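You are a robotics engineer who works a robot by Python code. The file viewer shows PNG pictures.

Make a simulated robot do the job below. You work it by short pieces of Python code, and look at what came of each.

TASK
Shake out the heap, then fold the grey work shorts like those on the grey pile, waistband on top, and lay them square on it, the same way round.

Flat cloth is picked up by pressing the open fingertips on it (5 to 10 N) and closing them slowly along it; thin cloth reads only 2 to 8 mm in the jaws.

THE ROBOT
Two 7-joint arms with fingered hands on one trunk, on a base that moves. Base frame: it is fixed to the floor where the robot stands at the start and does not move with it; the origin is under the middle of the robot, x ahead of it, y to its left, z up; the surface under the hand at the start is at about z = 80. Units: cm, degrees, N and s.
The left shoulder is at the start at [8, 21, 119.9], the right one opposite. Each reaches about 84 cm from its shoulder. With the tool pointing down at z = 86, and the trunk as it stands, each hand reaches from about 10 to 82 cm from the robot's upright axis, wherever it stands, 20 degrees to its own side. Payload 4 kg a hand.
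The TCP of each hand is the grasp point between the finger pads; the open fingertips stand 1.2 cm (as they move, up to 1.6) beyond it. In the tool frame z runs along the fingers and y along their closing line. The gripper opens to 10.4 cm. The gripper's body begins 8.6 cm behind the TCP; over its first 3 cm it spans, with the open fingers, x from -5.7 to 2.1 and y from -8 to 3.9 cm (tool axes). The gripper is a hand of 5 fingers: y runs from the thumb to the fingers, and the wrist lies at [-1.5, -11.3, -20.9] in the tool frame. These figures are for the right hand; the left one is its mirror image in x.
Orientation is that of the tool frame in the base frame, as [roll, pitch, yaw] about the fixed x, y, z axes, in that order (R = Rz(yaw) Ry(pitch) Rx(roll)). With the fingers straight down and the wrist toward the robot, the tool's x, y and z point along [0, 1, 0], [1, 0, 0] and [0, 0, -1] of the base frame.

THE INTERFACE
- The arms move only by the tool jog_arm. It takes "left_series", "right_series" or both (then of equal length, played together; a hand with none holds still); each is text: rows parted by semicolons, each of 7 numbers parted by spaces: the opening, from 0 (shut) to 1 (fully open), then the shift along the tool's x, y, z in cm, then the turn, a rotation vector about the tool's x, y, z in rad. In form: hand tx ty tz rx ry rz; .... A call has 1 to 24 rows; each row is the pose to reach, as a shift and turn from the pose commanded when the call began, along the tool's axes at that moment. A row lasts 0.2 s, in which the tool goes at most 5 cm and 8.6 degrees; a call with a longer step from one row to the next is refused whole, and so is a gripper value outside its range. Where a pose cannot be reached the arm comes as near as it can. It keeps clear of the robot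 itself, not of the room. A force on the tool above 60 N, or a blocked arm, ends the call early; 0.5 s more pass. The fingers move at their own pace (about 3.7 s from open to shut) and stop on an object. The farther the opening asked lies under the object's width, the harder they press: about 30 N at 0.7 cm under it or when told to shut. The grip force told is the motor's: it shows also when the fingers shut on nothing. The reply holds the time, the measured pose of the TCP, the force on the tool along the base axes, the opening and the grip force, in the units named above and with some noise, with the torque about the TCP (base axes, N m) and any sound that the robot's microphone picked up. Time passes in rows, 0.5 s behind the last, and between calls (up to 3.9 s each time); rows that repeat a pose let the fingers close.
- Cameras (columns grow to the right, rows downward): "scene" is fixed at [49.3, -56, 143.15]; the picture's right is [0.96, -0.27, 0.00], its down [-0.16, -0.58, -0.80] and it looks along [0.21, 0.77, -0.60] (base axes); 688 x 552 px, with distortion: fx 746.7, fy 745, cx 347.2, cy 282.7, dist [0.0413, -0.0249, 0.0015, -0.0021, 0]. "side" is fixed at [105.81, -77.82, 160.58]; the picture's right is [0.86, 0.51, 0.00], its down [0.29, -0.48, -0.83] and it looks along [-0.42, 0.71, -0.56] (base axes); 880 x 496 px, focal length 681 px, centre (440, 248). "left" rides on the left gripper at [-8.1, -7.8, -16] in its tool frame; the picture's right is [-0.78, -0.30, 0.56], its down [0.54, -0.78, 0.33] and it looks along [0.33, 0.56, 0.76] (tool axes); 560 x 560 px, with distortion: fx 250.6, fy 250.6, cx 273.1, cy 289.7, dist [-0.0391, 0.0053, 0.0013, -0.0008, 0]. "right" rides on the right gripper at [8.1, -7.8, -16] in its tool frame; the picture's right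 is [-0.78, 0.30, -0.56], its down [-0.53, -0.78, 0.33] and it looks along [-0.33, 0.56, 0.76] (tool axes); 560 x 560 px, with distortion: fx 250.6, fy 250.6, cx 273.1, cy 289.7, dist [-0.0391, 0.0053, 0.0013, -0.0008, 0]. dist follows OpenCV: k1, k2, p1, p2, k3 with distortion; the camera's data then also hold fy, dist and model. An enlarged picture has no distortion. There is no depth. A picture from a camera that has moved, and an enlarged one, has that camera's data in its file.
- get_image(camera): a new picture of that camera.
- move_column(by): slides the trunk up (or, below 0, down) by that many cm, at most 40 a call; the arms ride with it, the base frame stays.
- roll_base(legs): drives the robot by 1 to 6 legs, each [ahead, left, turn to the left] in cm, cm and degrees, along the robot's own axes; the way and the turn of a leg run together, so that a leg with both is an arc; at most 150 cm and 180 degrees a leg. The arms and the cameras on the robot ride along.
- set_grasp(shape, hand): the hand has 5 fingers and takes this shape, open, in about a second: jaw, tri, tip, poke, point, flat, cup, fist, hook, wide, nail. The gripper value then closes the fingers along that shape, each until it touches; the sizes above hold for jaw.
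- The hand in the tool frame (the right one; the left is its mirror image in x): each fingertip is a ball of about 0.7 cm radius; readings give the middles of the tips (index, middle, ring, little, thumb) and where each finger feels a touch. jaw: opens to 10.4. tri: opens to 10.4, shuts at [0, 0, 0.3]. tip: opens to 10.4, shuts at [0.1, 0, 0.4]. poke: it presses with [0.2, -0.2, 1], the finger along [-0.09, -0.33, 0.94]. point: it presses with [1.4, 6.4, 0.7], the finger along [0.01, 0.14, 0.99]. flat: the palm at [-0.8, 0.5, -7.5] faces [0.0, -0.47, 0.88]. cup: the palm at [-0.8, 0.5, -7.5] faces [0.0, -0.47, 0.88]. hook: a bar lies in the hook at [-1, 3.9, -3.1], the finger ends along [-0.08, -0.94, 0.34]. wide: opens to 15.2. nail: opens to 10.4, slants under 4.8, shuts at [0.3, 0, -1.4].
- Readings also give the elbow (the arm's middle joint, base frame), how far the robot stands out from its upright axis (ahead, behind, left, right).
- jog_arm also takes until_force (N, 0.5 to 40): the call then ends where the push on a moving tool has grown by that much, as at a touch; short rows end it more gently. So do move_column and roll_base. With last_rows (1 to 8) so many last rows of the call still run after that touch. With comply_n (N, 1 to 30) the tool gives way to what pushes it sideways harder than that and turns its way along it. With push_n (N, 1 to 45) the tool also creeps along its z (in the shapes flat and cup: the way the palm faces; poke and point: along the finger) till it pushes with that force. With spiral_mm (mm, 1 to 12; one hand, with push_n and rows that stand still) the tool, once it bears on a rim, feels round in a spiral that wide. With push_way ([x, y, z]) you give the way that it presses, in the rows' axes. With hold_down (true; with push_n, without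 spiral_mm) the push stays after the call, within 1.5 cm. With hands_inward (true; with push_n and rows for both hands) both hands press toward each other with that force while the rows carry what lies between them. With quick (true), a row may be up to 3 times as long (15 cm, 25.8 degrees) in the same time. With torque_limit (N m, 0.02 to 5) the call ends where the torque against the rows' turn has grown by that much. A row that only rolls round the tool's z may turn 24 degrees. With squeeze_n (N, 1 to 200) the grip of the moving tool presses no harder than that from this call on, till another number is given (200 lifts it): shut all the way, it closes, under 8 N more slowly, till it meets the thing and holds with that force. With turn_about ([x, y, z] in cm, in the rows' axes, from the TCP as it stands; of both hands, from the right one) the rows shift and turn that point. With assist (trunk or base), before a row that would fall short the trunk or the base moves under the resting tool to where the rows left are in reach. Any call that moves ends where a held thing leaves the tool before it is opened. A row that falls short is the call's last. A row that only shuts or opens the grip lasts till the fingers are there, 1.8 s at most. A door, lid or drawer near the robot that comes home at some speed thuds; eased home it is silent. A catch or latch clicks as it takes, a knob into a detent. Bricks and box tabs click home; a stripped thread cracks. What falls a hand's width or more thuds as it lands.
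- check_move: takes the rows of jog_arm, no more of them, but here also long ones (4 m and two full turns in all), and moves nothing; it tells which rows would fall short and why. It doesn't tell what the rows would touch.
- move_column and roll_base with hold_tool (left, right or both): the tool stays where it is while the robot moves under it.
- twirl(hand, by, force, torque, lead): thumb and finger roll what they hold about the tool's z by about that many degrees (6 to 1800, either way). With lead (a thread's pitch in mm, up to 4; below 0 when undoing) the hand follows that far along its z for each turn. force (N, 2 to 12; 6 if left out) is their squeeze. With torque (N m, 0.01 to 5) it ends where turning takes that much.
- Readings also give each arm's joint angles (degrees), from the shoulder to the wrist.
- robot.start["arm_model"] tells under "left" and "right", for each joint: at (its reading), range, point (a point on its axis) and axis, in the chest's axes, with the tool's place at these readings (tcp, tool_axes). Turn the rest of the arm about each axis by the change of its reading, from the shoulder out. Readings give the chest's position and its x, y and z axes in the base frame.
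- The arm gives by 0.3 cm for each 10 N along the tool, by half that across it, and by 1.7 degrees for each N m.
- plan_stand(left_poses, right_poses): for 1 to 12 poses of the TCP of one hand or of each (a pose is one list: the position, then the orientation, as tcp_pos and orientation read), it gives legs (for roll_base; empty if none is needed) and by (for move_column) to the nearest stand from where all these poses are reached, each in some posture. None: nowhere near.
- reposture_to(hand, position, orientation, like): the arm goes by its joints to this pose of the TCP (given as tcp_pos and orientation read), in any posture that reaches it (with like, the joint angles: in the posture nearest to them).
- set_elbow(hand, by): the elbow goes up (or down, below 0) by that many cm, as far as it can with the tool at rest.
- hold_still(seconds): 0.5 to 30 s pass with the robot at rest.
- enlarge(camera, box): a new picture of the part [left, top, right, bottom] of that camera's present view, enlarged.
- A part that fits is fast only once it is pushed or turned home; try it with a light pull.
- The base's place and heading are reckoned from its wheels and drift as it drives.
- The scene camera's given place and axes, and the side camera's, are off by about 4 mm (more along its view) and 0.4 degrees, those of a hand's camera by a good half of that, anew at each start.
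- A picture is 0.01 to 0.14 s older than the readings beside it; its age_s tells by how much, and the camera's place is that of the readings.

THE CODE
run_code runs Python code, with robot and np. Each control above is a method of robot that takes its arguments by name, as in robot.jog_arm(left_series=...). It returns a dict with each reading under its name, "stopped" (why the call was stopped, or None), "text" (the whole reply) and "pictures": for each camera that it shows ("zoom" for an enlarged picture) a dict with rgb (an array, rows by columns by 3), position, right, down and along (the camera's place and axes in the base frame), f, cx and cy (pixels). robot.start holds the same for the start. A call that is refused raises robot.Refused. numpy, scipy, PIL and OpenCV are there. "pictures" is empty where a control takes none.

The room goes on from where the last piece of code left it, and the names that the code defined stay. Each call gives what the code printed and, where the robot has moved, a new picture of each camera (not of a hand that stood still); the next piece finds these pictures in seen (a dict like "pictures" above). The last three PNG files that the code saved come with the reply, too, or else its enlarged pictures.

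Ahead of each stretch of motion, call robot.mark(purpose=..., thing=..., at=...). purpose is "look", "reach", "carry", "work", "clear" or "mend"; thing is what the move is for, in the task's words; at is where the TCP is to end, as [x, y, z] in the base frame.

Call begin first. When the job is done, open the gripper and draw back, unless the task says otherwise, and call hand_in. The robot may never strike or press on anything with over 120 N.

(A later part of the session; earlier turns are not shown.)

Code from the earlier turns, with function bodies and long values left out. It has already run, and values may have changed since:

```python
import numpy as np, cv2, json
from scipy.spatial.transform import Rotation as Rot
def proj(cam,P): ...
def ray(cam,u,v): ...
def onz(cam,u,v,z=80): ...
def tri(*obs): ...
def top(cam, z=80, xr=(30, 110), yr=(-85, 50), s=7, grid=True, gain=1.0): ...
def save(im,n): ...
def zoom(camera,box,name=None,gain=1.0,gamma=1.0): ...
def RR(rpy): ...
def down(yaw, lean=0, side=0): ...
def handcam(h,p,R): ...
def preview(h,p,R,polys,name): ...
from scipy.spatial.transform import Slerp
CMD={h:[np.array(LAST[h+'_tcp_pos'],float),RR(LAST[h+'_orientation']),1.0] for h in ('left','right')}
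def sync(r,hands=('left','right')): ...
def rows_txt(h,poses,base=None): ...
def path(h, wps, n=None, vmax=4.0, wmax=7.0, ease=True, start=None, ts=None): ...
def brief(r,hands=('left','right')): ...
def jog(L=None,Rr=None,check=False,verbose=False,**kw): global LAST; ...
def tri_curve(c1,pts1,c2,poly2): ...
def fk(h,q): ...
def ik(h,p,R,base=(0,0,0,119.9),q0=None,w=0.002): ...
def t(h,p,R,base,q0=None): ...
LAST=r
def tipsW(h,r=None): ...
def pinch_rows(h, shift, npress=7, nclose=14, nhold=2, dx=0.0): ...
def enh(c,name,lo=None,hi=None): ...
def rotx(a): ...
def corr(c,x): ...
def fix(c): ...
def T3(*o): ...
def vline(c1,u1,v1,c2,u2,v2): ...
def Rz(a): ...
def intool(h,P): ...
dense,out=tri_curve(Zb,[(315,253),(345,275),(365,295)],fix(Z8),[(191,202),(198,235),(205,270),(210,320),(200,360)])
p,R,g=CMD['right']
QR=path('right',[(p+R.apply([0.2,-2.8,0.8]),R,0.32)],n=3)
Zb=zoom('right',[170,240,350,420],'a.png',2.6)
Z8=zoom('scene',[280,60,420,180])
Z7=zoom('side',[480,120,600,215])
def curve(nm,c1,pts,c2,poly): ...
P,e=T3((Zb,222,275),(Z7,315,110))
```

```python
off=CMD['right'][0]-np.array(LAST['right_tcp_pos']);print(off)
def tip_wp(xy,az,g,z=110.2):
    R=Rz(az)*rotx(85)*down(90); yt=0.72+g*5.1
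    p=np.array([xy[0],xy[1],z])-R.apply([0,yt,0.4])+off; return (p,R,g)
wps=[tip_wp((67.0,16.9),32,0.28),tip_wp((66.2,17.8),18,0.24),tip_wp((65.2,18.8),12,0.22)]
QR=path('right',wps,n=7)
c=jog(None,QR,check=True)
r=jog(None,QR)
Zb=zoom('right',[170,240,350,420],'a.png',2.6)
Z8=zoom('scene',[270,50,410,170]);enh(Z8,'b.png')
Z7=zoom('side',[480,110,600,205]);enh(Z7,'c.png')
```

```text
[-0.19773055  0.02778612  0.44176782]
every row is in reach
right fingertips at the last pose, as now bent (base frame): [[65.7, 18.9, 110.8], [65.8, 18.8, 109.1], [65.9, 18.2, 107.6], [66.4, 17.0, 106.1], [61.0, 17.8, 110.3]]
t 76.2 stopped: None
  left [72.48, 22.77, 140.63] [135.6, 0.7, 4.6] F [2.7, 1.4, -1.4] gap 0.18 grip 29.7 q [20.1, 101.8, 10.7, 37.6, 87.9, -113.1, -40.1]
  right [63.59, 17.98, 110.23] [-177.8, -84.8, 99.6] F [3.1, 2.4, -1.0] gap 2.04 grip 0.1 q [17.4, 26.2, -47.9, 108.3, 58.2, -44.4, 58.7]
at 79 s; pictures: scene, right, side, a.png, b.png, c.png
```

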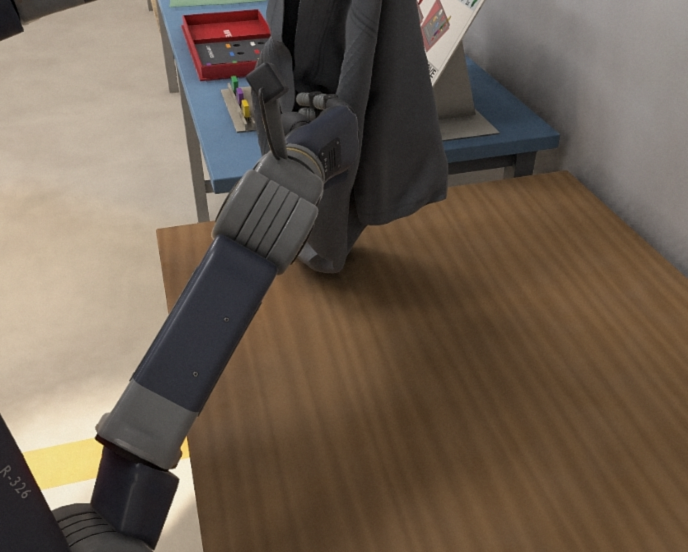

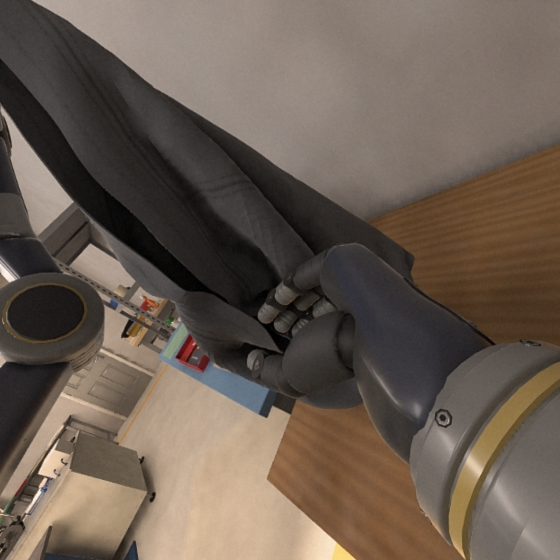

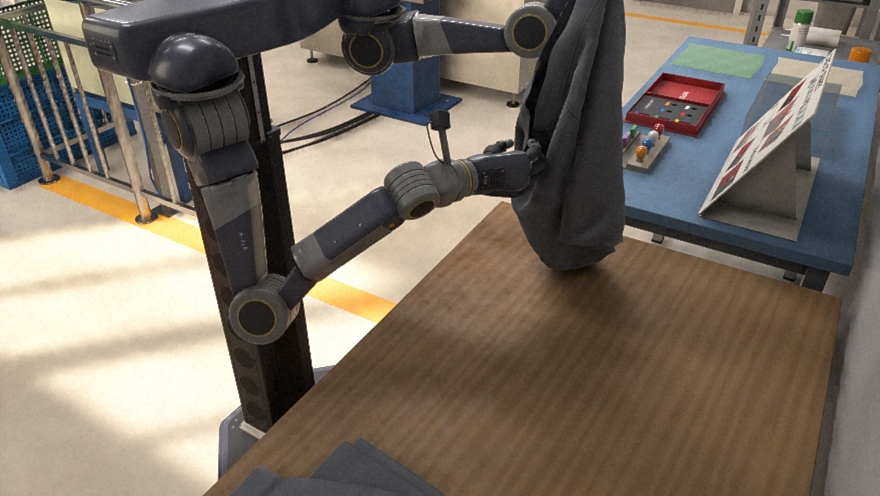

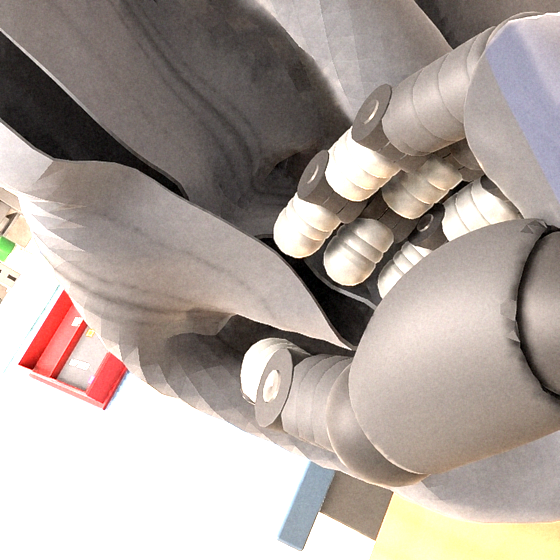

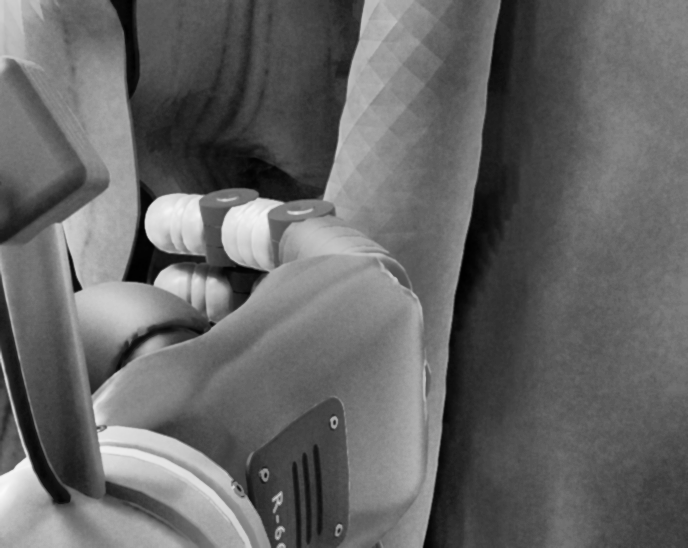

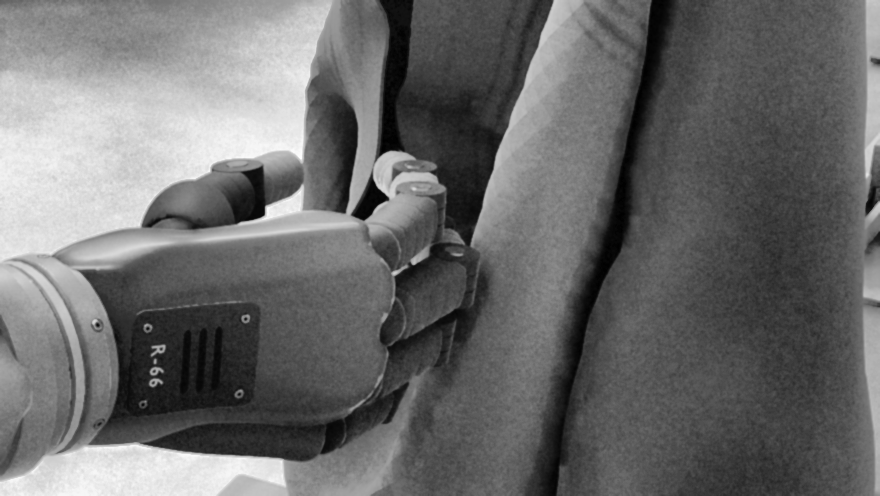

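```python
curve('front edge',Zb,[(135,170),(190,200),(250,235),(290,265),(320,310),(345,345)],Z7,[(383,0),(388,40),(381,100),(375,160),(362,190),(350,213)])
curve('front edge s',Zb,[(135,170),(190,200),(250,235),(290,265)],Z8,[(120,0),(127,80),(133,150),(138,220),(130,260),(120,285)])
curve('back edge',Zb,[(150,165),(185,195),(272,240)],Z7,[(412,0),(408,60),(397,105),(400,150)])
curve('bottom',Zb,[(232,315),(290,330),(345,348)],Z7,[(340,97),(356,125),(355,170),(348,210)])
print(LAST['right_fingertips'],LAST.get('right_touch'))
print(proj(Zb,tipsW('right')).round(0),proj(fix(Z7),tipsW('right')).round(0),proj(fix(Z8),tipsW('right')).round(0))
```

```text
front edge 135 170 [0.01, 0.01] [ 64.22  19.61 115.34] [5.23 0.93 1.  ]
front edge 190 200 [0.01, 0.01] [ 64.32  19.45 113.8 ] [3.68 1.   0.96]
front edge 250 235 [0.0, 0.0] [ 64.36  19.18 112.  ] [1.86 0.99 0.85]
front edge 290 265 [0.01, 0.01] [ 64.26  19.03 110.64] [0.49 0.87 0.85]
front edge 320 310 [0.0, 0.0] [ 63.71  19.11 109.19] [-0.94  0.35  1.17]
front edge 345 345 [0.44, 0.44] [ 63.36  19.31 108.38] [-1.72  0.05  1.51]
front edge s 135 170 [0.01, 0.01] [ 64.66  21.15 114.95] [4.97 1.68 2.44]
front edge s 190 200 [0.01, 0.01] [ 64.59  20.38 113.48] [3.44 1.46 1.84]
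front edge s 250 235 [0.01, 0.01] [ 64.51  19.69 111.76] [1.66 1.24 1.34]
front edge s 290 265 [0.0, 0.0] [ 64.4   19.52 110.39] [0.28 1.11 1.32]
back edge 150 165 [0.01, 0.01] [ 64.74  20.29 114.92] [4.86 1.58 1.59]
back edge 185 195 [0.0, 0.0] [ 64.64  20.4  113.66] [3.62 1.51 1.83]
back edge 272 240 [0.06, 0.06] [ 64.83  19.97 111.06] [0.99 1.62 1.61]
bottom 232 315 [0.01, 0.01] [ 62.76  21.17 110.46] [ 0.53 -0.16  3.26]
bottom 290 330 [0.01, 0.01] [ 63.09  20.32 109.07] [-0.94 -0.01  2.49]
bottom 345 348 [0.49, 0.49] [ 63.28  19.26 108.44] [-1.66 -0.04  1.47]
[[0.59, 1.74, 0.46], [-1.06, 1.85, 0.41], [-2.64, 1.9, -0.03], [-4.36, 2.02, -1.21], [0.03, -1.91, 0.3]] None
[[306. 232.]
 [355. 258.]
 [409. 281.]
 [484. 299.]
 [281. 369.]] [[395. 176.]
 [393. 226.]
 [387. 276.]
 [378. 340.]
 [281. 178.]] [[173. 229.]
 [183. 296.]
 [197. 364.]
 [227. 446.]
 [ 35. 283.]]
at 79 s; pictures: none, as the robot has not moved
```

```python
p,R,g=CMD['right']
QR=[(p+R.apply([0,0.2,-0.9]),R,0.30),(p+R.apply([0,0.5,-1.0]),R,0.38),(p+R.apply([0,0.8,-1.0]),R,0.45),(p+R.apply([0,0.9,-1.0]),R,0.5)]
r=jog(None,QR)
Zb=zoom('right',[170,240,350,420],'a.png',2.6)
Z8=zoom('scene',[270,50,410,170]);enh(Z8,'b.png')
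Z7=zoom('side',[480,110,600,205]);enh(Z7,'c.png')
```

```text
t 81.3 stopped: None
  left [72.46, 22.78, 140.64] [135.6, 0.6, 4.7] F [2.9, 1.1, -1.2] gap 0.18 grip 30.0 q [20.1, 101.8, 10.7, 37.6, 87.9, -113.1, -40.1]
  right [64.61, 17.15, 110.27] [-177.8, -84.8, 99.6] F [3.6, 0.8, -1.5] gap 4.98 grip 0.1 q [18.5, 27.3, -47.1, 106.8, 61.4, -45.0, 56.4]
at 82 s; pictures: scene, right, side, a.png, b.png, c.png
```

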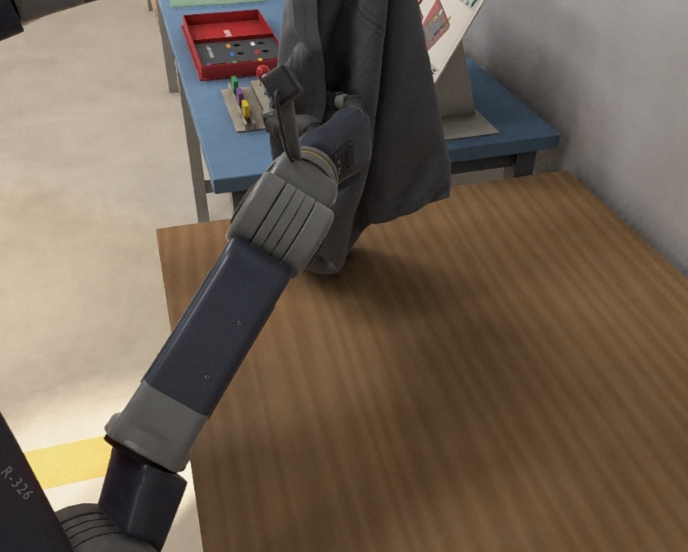

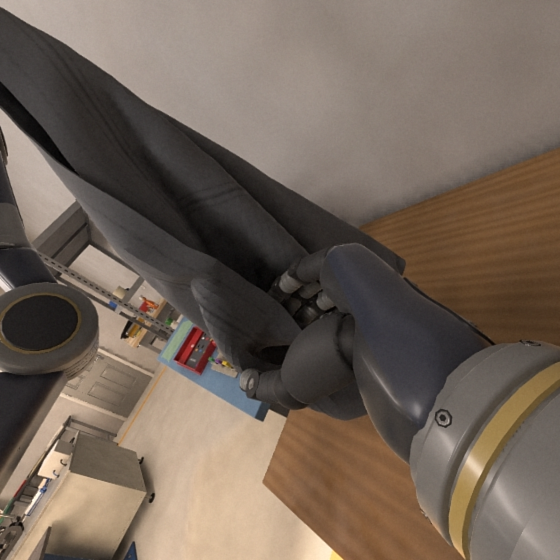

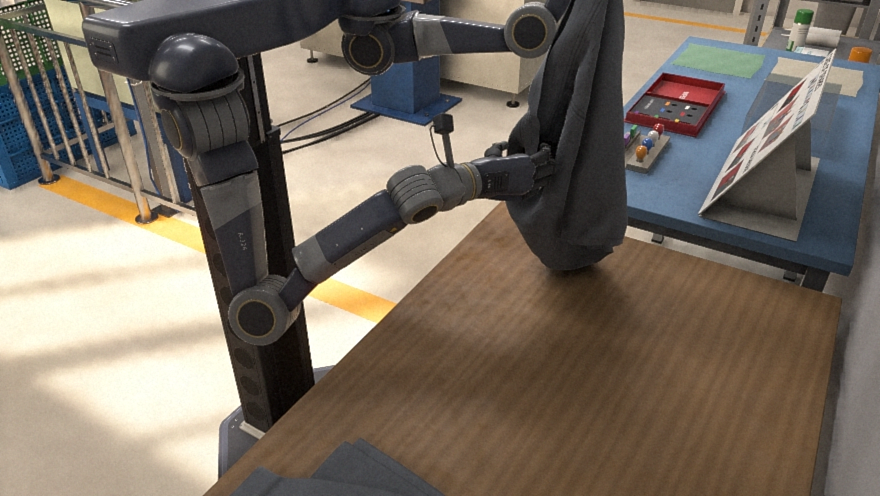

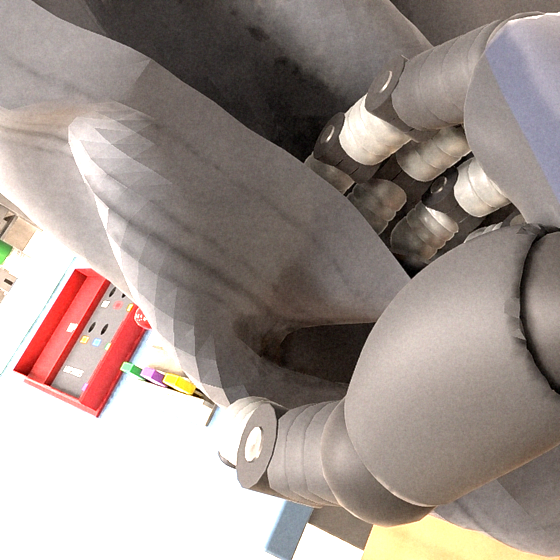

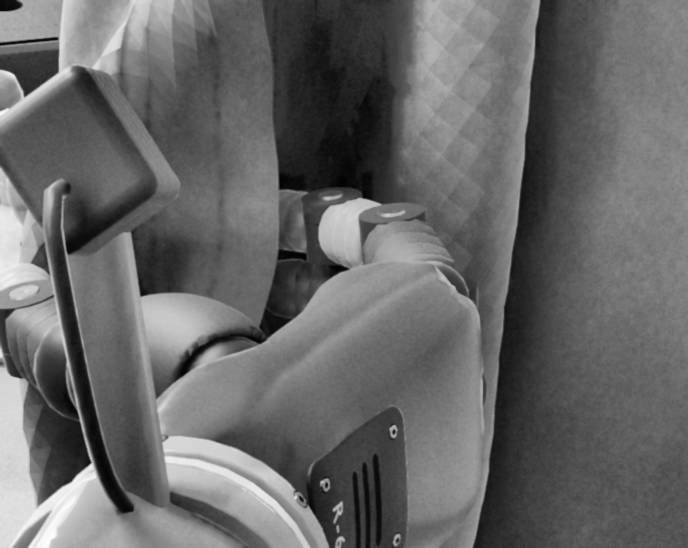

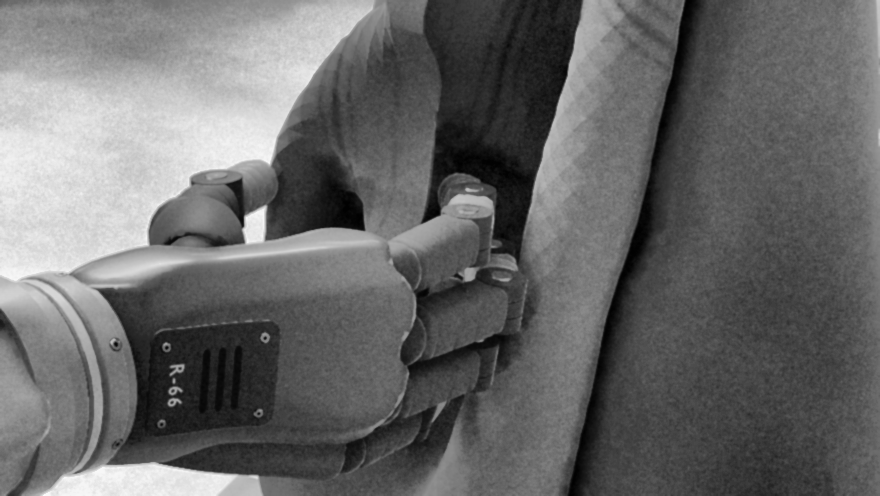

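```python
curve('front edge',Zb,[(150,60),(230,115),(305,165),(360,210),(405,270)],Z7,[(428,0),(425,35),(440,70),(436,130),(430,190),(418,240),(405,290)])
curve('front edge s',Zb,[(230,115),(305,165),(360,210),(405,270)],Z8,[(265,0),(272,100),(278,190),(277,260),(268,310),(255,350)])
curve('bottom',Zb,[(290,330),(330,324),(372,322)],Z7,[(335,190),(355,192),(364,210),(366,240),(372,270)])
P,e=T3((Zb,280,350),(Z7,310,190));print(P,e,intool('right',P))
curve('bulge',Zb,[(110,250),(160,335),(200,390)],Z7,[(330,50),(290,110),(273,160),(266,230)])
print(LAST['right_fingertips'],LAST.get('right_touch'))
```

```text
front edge 150 60 [0.01, 0.01] [ 66.85  16.41 116.98] [ 6.58  2.02 -1.79]
front edge 230 115 [0.01, 0.01] [ 67.2   16.99 114.58] [ 4.24  2.49 -1.07]
front edge 305 165 [0.01, 0.01] [ 67.27  16.81 112.27] [ 1.92  2.53 -1.05]
front edge 360 210 [0.01, 0.01] [ 67.13  16.65 110.39] [ 0.04  2.36 -1.01]
front edge 405 270 [0.0, 0.0] [ 66.65  16.97 108.1 ] [-2.21  1.97 -0.39]
front edge s 230 115 [0.02, 0.02] [ 67.23  17.03 114.54] [ 4.2   2.53 -1.04]
front edge s 305 165 [0.01, 0.01] [ 67.3   16.88 112.26] [ 1.92  2.57 -0.99]
front edge s 360 210 [0.0, 0.0] [ 67.14  16.69 110.35] [ 0.    2.38 -0.97]
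front edge s 405 270 [0.07, 0.07] [ 66.51  16.48 108.51] [-1.84  1.73 -0.88]
bottom 290 330 [0.0, 0.0] [ 64.06  19.01 109.37] [-0.72 -0.16  2.01]
bottom 330 324 [0.0, 0.0] [ 64.61  18.23 108.77] [-1.4   0.23  1.19]
bottom 372 322 [0.0, 0.0] [ 65.14  17.68 107.93] [-2.29  0.64  0.62]
[ 63.1   17.03 110.53] [0.0, 0.0] [ 0.27 -1.5   0.17]
bulge 110 250 [0.06, 0.06] [ 63.16  17.73 115.12] [ 4.9  -1.32  0.42]
bulge 160 335 [0.01, 0.01] [ 62.1   17.8  113.11] [ 2.92 -2.33  0.89]
bulge 200 390 [0.01, 0.01] [ 61.49  17.99 111.47] [ 1.32 -2.89  1.35]
[[0.62, 3.21, 0.38], [-1.12, 3.4, 0.42], [-2.77, 3.41, -0.02], [-4.34, 3.47, -1.14], [-0.01, -3.47, 0.3]] None
at 82 s; pictures: none, as the robot has not moved
```

```python
off=CMD['right'][0]-np.array(LAST['right_tcp_pos']);print(off, tipsW('right').round(1))
wps=[tip_wp((67.7,18.2),24,0.38),tip_wp((67.5,18.4),32,0.22),tip_wp((66.1,19.3),32,0.16)]
QR=path('right',wps,n=9,ts=[0.3,0.62,1.0],ease=False)
r=jog(None,QR)
Zb=zoom('right',[170,240,350,420],'a.png',2.6)
Z8=zoom('scene',[270,50,410,170]);enh(Z8,'b.png')
Z7=zoom('side',[480,110,600,205]);enh(Z7,'c.png')
```

```text
[-0.23917686  0.11773768  0.49378586] [[ 67.7  18.2 110.8]
 [ 67.9  18.2 109.1]
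 [ 68.   17.6 107.5]
 [ 68.3  16.4 106. ]
 [ 61.2  16.7 110.2]]
t 84.4 stopped: None
  left [72.45, 22.79, 140.64] [135.6, 0.6, 4.7] F [2.2, 0.8, -1.0] gap 0.18 grip 29.9 q [20.1, 101.7, 10.7, 37.7, 87.9, -113.1, -40.1]
  right [65.01, 18.17, 110.32] [-175.2, -85.2, 117.0] F [4.5, 1.2, -1.0] gap 1.41 grip 2.3 q [13.6, 40.1, -42.8, 87.7, 94.2, -56.3, 32.6]
at 87 s; pictures: scene, right, side, a.png, b.png, c.png
```

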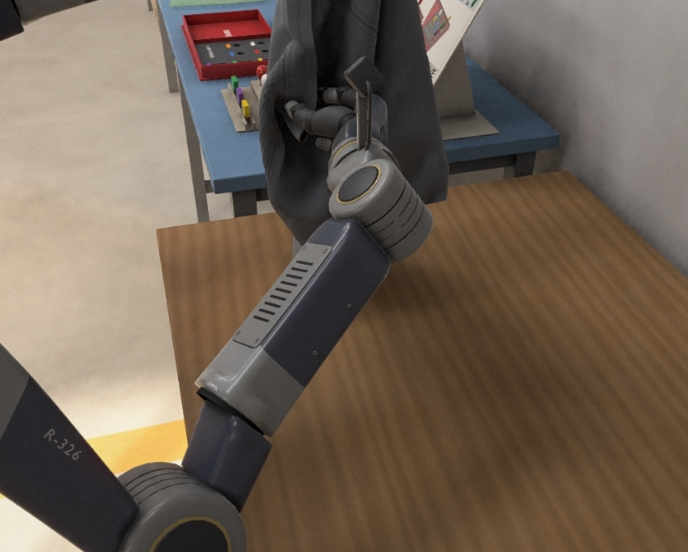

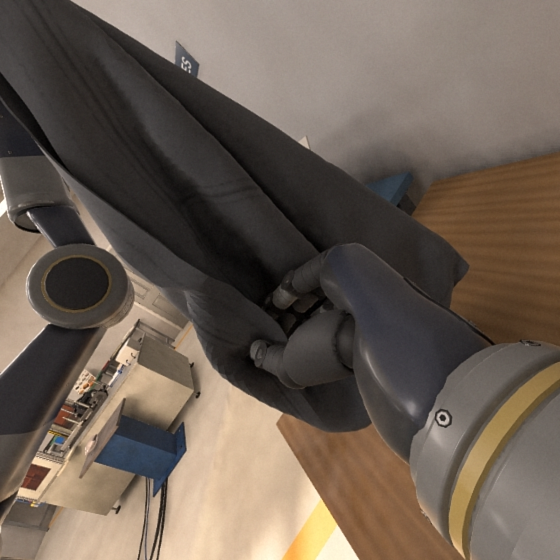

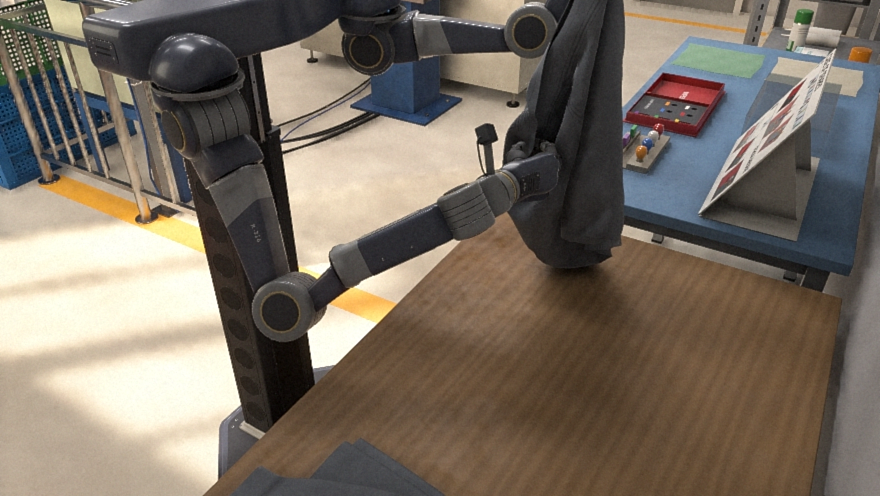

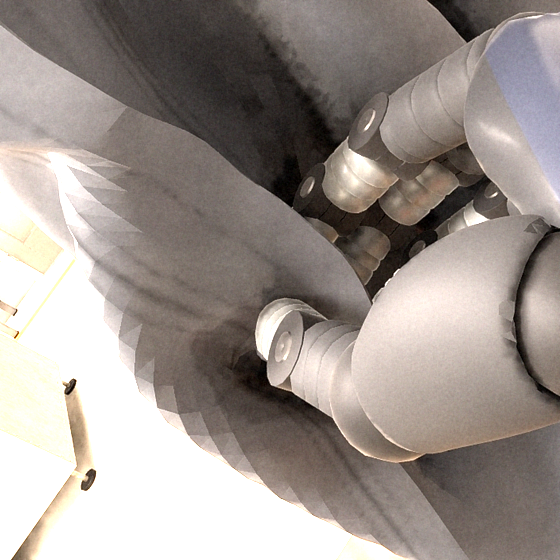

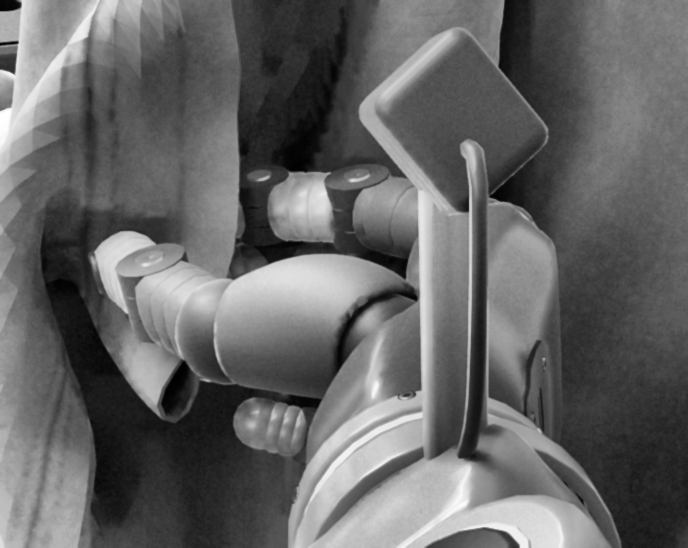

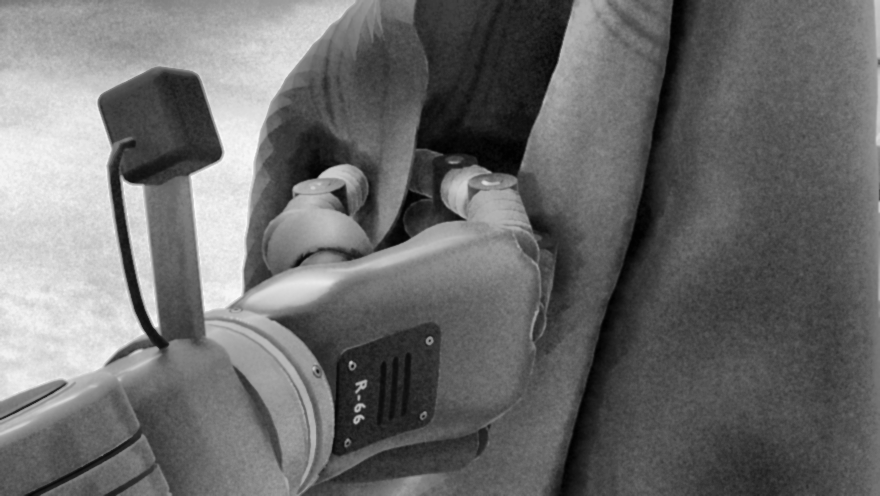

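```python
p,R,g=CMD['right']
robot.mark(purpose='reach',thing='side-seam corner of the waistband',at=list(map(float,p)))
r=jog(None,[(p,R,0.0)]*3)
print(r['right_fingertips'])
pl0=CMD['left'][0]; pl1=np.array([72,26,137.]);
N=18; QL=path('left',[(pl1,down(90,45),0)],n=N)
d0=CMD['right'][0]-pl0; r0=np.linalg.norm(d0); d0/=r0; d1=np.array([0,-1.,0]); om=np.arccos(d0@d1); print(r0)
slR=Slerp([0,1],Rot.concatenate([CMD['right'][1],down(90,45)]))
QR=[]
for (pL,_,_) in QL:
    u=np.linalg.norm(pL-pl0)/np.linalg.norm(pl1-pl0); u=min(u,1)
    d=(np.sin((1-u)*om)*d0+np.sin(u*om)*d1)/np.sin(om)
    QR.append((pL+d*(r0+(31-r0)*u),slR(u),0))
c=jog(QL,QR,check=True)
if 'every row is in reach' in c['text'] and r['right_finger_gap']>0.12:
    robot.mark(purpose='work',thing='grey work shorts (spread to shake out)',at=[72,-5,137])
    r=jog(QL,QR)
    Z7=zoom('side',[430,0,730,380],'c.png',2.0)
```

```text
t 88.5 stopped: None
  left [72.47, 22.78, 140.64] [135.6, 0.7, 4.6] F [2.3, 0.9, -1.4] gap 0.18 grip 30.0 q [20.1, 101.7, 10.7, 37.7, 87.9, -113.1, -40.1]
  right [65.02, 18.19, 110.25] [-175.2, -85.2, 116.9] F [3.9, 0.6, 0.1] gap 0.51 grip 29.6 q [13.6, 40.0, -42.8, 87.6, 94.2, -56.2, 32.5]
[[1.05, 1.02, 0.37], [-1.24, 1.15, 0.24], [-2.61, 0.69, 0.11], [-4.18, 0.84, -1.25], [-0.05, 0.14, -0.16]]
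31.48092626697014
every row is in reach
left fingertips at the last pose, as now bent (base frame): [[73.0, 25.1, 136.8], [73.5, 27.1, 137.2], [72.6, 28.5, 136.9], [71.9, 30.0, 137.9], [72.7, 26.1, 137.4]]
right fingertips at the last pose, as now bent (base frame): [[73.2, -4.1, 137.0], [73.2, -6.2, 137.2], [72.8, -7.8, 137.0], [71.8, -9.3, 138.1], [72.3, -5.1, 136.8]]
t 93.4 stopped: None
  left [72.37, 25.67, 136.75] [135.5, -0.3, 89.6] F [1.8, 1.7, -0.3] gap 0.18 grip 29.9 q [29.0, 89.2, -20.5, 107.8, 30.9, -102.7, 26.2]
  right [72.25, -5.12, 136.6] [135.2, 0.1, 89.8] F [-0.1, 0.3, -2.8] gap 0.42 grip 30.1 q [30.0, 107.8, -45.5, 105.4, 39.3, -97.8, 56.3]
at 94 s; pictures: scene, right, left, side, c.png
```

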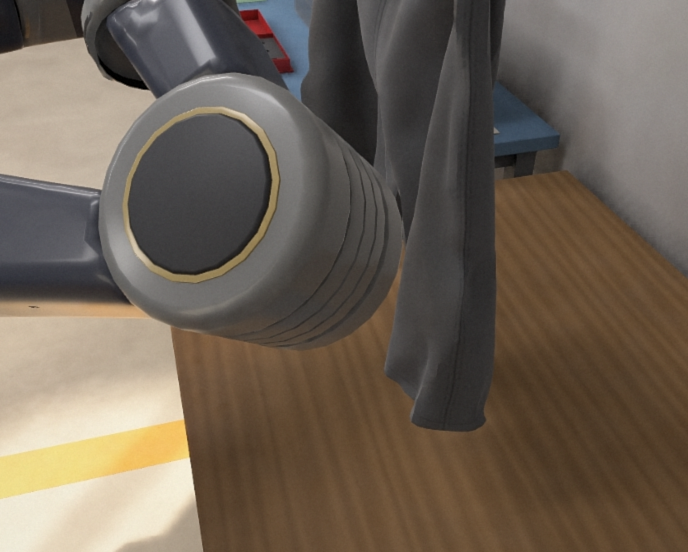

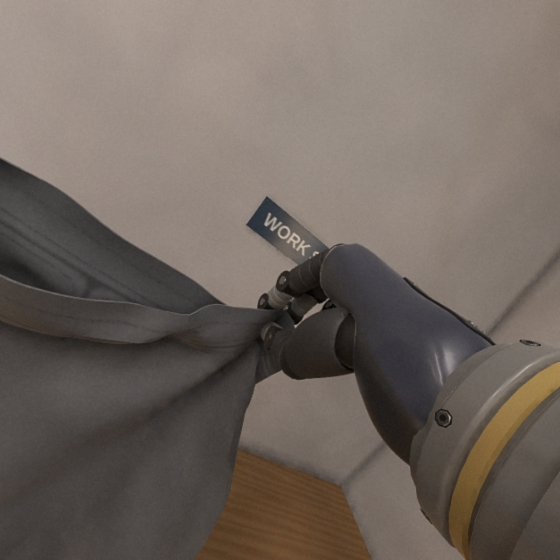

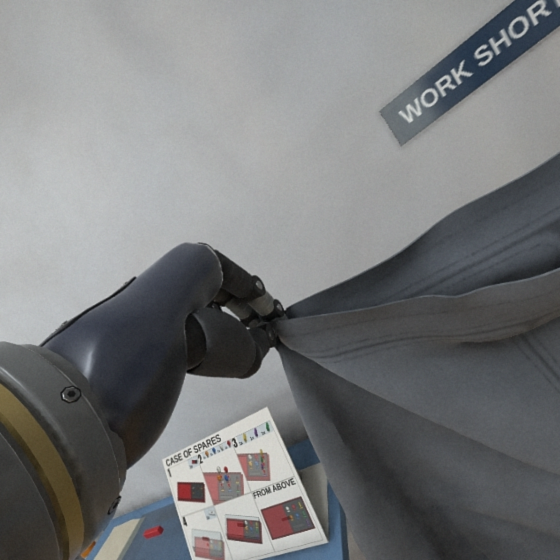

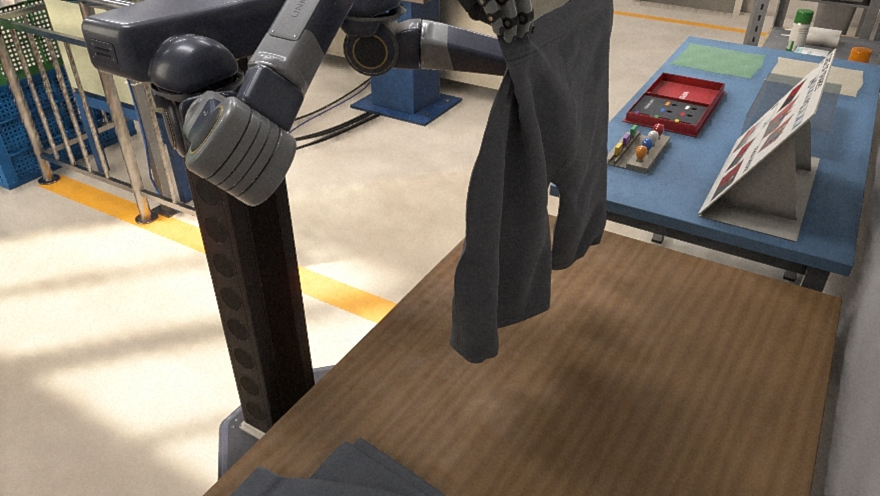

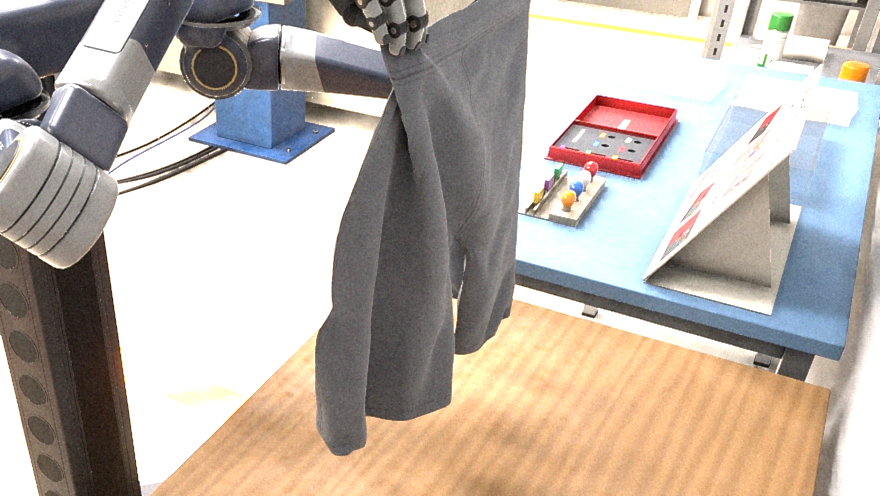

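```python
def onx(c,u,v,x):
    o,d=ray(fix(c),u,v);return (o+d*(x-o[0])/d[0]).round(1)
Sd=seen['side'];Sc=seen['scene']
print('outer hem',T3((Sd,480,361),(Sc,448,430)),'inner',onx(Sd,549,308,74),'crotch',onx(Sd,551,185,73))
R45=down(90,45)
def both(c,w=32.3,R=R45,g=0): 
    c=np.array(c,float);return (c+[0,w/2,0],R,g),(c-[0,w/2,0],R,g)
c0=np.array([72,10.0,137])
seq=[(c0+[0,0.3,0],31.8),(c0,32.3)]
for k in range(3):
    seq+=[(c0+[7,0,6],32.3)]*2+[(c0+[-1,0,-1],32.3)]*2
seq+=[(c0,32.3)]*2
QL=[both(c,w)[0] for c,w in seq];QR=[both(c,w)[1] for c,w in seq]
c=jog(QL,QR,check=True)
if 'every row is in reach' in c['text']:
    robot.mark(purpose='work',thing='grey work shorts (shake out)',at=[72,-6.2,137])
    r=jog(QL,QR,quick=True)
```

```text
outer hem (array([ 71.91, -11.  ,  88.73]), [0.36, 0.36]) inner [74.  11.3 84.5] crotch [ 73.    9.1 109.8]
every row is in reach
left fingertips at the last pose, as now bent (base frame): [[73.0, 25.2, 136.8], [73.6, 27.2, 137.2], [72.6, 28.6, 136.9], [71.9, 30.1, 137.9], [72.6, 26.2, 137.5]]
right fingertips at the last pose, as now bent (base frame): [[73.2, -5.2, 137.0], [73.4, -7.3, 137.2], [72.7, -8.9, 137.0], [71.8, -10.4, 138.1], [72.3, -6.3, 137.0]]
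t 103.8 stopped: None
  left [72.23, 25.81, 136.7] [135.4, -0.4, 89.9] F [2.7, -1.3, 0.0] gap 0.18 grip 30.0 q [29.1, 89.0, -20.4, 108.1, 30.8, -102.9, 26.0]
  right [72.03, -6.3, 136.49] [134.9, 0.0, 89.7] F [-2.5, 0.0, -1.6] gap 0.42 grip 30.0 q [30.9, 105.6, -43.4, 106.8, 38.2, -98.4, 54.2]
at 104 s; pictures: scene, right, side
```

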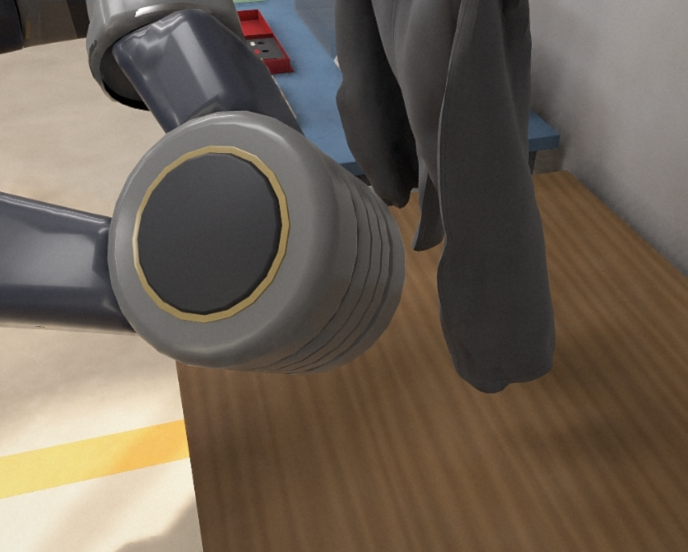

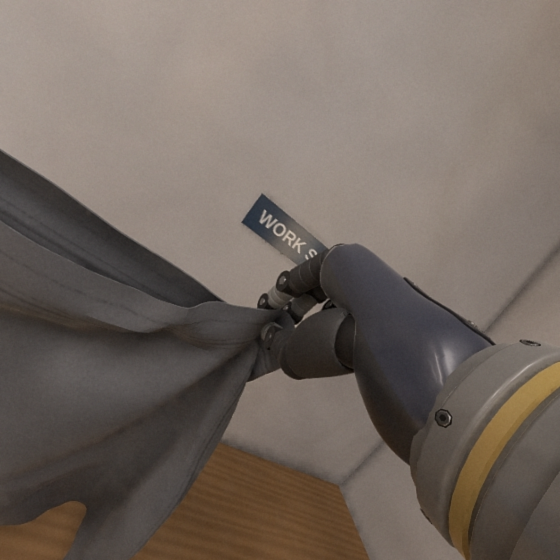

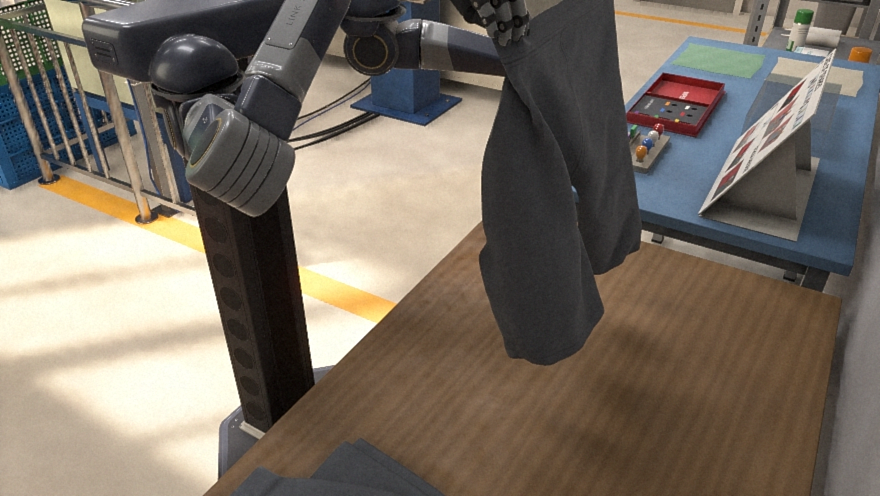

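```python
Sd=robot.get_image(camera='side')['pictures']['side']
for uv in [(145,220),(50,180),(273,272),(300,140)]: print(uv,onz(fix(Sd),*uv,0).round(0))
save(np.clip(Sd['rgb']*1.8,0,255).astype(np.uint8),'a.png')
Sl=robot.get_image(camera='left')['pictures']['left'];save(np.clip(Sl['rgb']*1.8,0,255).astype(np.uint8),'b.png')
Sc=robot.get_image(camera='scene')['pictures']['scene'];save(np.clip(Sc['rgb']*1.8,0,255).astype(np.uint8),'c.png')
```

```text
(145, 220) [-142.   77.    0.]
(50, 180) [-214.   79.    0.]
(273, 272) [-65.  76.   0.]
(300, 140) [-137.  177.   -0.]
at 111 s; pictures: a.png, b.png, c.png
```

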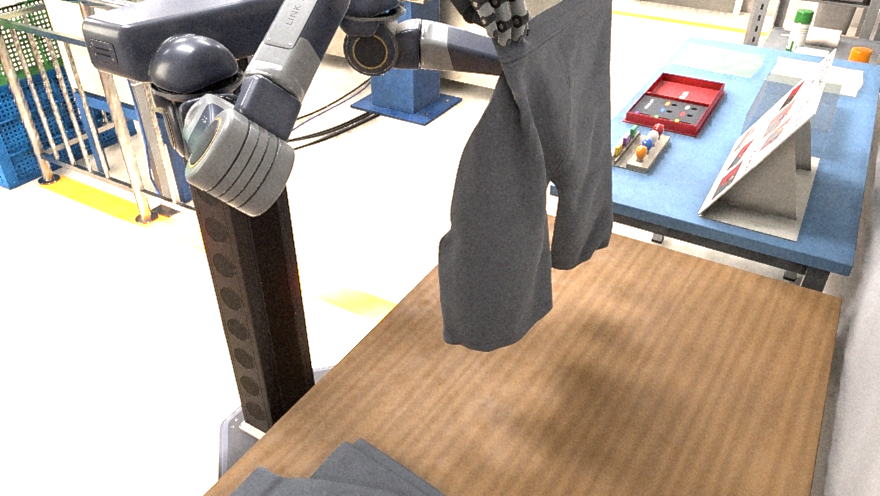

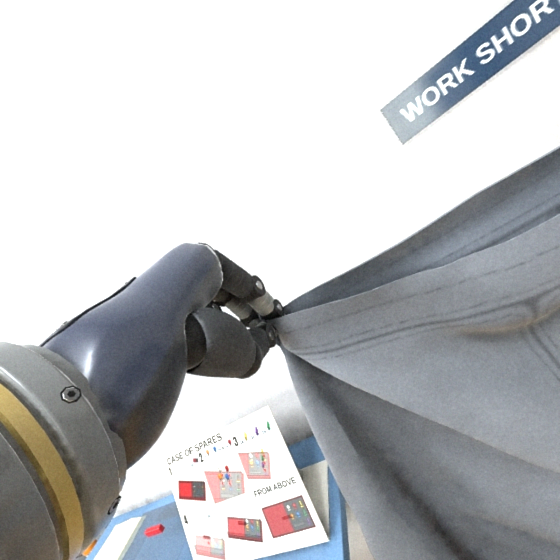

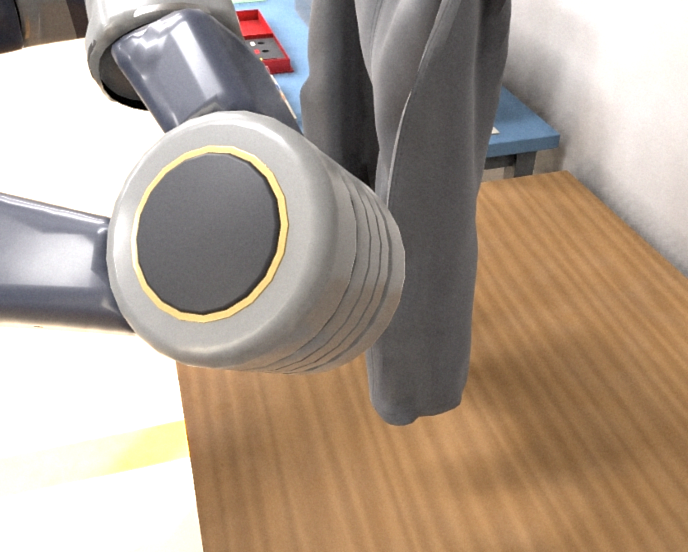

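```python
robot.mark(purpose='carry',thing='grey work shorts (lay them out flat)',at=[97,-7.5,83])
r=robot.roll_base(legs=[[-28,3,0]]); LAST=r
offs={h:None for h in CMD}
sync(r); brief(r); print(r['robot x, y, heading'],r['chest position'])
cy=8.5
wp=[((43.5,cy,122),down(90,35)),((45,cy,110),down(90,22)),((55,cy,101),down(90,14)),((66,cy,91),down(90,8))]
QL=path('left',[both(c,32.4,R)[0] for c,R in wp],n=24);QR=path('right',[both(c,32.4,R)[1] for c,R in wp],n=24)
c=jog(QL,QR,check=True)
```

```text
t 114.5 stopped: None
  left [44.55, 28.84, 136.67] [135.4, -0.4, 89.9] F [2.6, -0.8, -0.2] gap 0.18 grip 30.0 q [29.1, 88.7, -20.5, 108.3, 30.7, -102.8, 26.0]
  right [44.44, -3.25, 136.49] [135.0, 0.1, 89.6] F [0.1, 1.5, -4.9] gap 0.42 grip 30.5 q [26.5, 101.7, -40.4, 106.7, 33.2, -101.6, 49.6]
[-7.85, 7.95, 0.1] [-7.46, 7.87, 119.91]
every row is in reach
left fingertips at the last pose, as now bent (base frame): [[66.6, 24.0, 90.8], [67.3, 26.0, 90.7], [66.3, 27.4, 91.1], [66.2, 28.9, 92.3], [66.8, 25.0, 91.5]]
right fingertips at the last pose, as now bent (base frame): [[67.0, -6.6, 90.8], [67.4, -8.7, 90.8], [66.6, -10.3, 91.0], [66.6, -11.8, 92.4], [66.4, -7.7, 91.3]]
at 115 s; pictures: scene, right, left, side
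```

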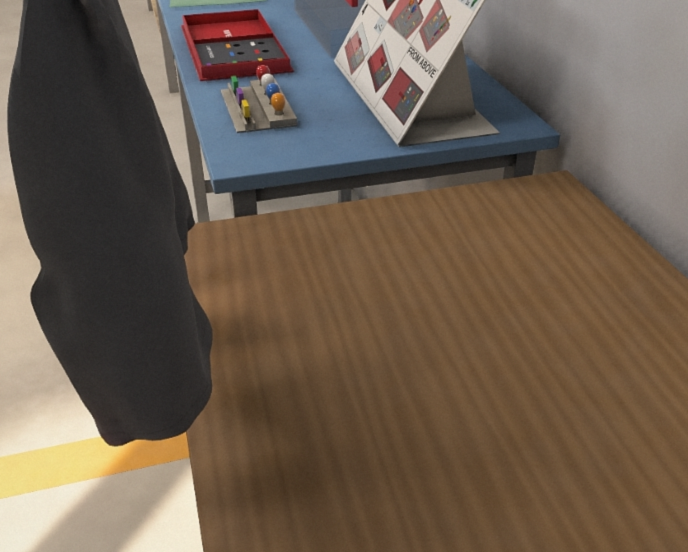

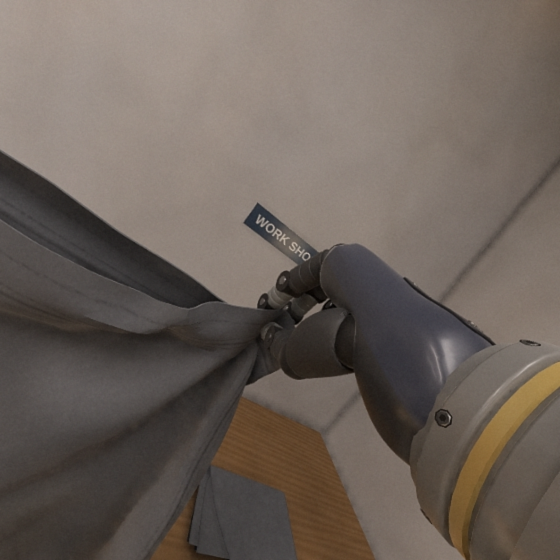

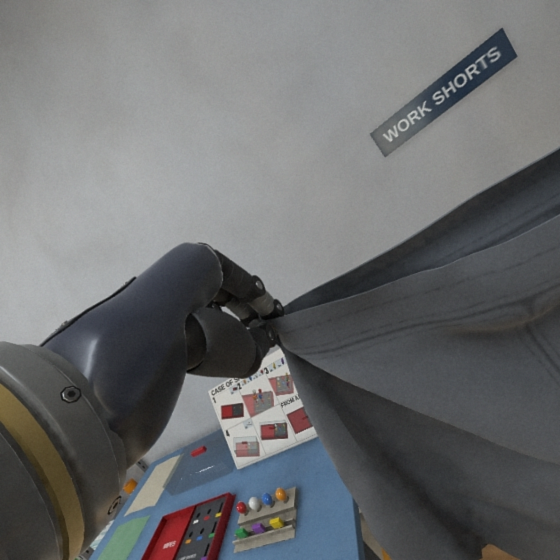

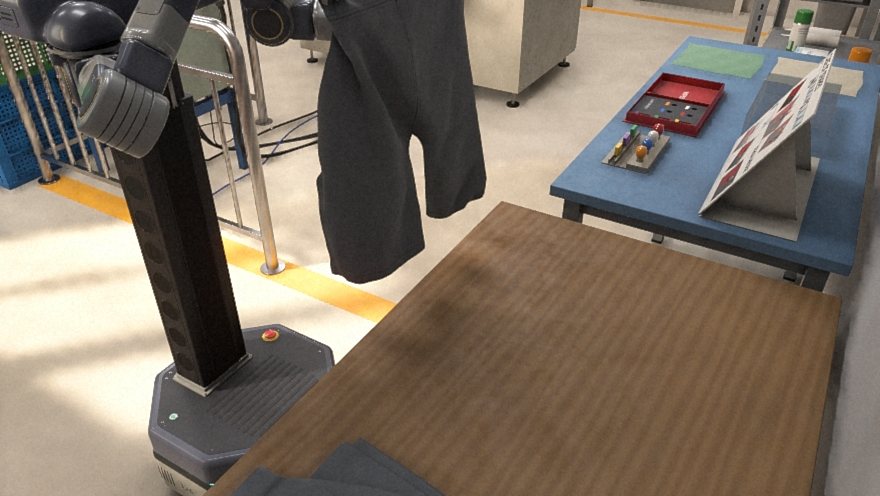

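```python
wp=[((40.5,cy+3,134),down(90,44)),((40,cy+1,123),down(90,38)),((44,cy,111),down(90,24)),((55,cy,101),down(90,14)),((66,cy,91),down(90,8))]
QL=path('left',[both(c,32.4,R)[0] for c,R in wp],n=24);QR=path('right',[both(c,32.4,R)[1] for c,R in wp],n=24)
c=jog(QL,QR,check=True)
if 'every row is in reach' in c['text']:
    r=jog(QL,QR)
```

```text
every row is in reach
left fingertips at the last pose, as now bent (base frame): [[66.6, 24.0, 90.8], [67.3, 26.0, 90.7], [66.3, 27.4, 91.1], [66.2, 28.9, 92.3], [66.8, 25.0, 91.5]]
right fingertips at the last pose, as now bent (base frame): [[67.0, -6.6, 90.8], [67.4, -8.7, 90.8], [66.6, -10.3, 91.0], [66.6, -11.8, 92.4], [66.4, -7.7, 91.3]]
t 126.1 stopped: None
  left [65.94, 24.55, 91.15] [172.1, 0.0, 89.9] F [-0.6, -1.1, -0.1] gap 0.0 grip 30.0 q [19.2, 64.5, -58.6, 52.0, 30.9, -55.1, 28.5]
  right [65.94, -7.58, 91.01] [171.9, -0.1, 90.1] F [-0.6, 2.4, -2.2] gap 0.42 grip 29.7 q [20.8, 70.2, -73.1, 52.0, 39.1, -51.4, 36.9]
at 126 s; pictures: scene, right, left, side
```

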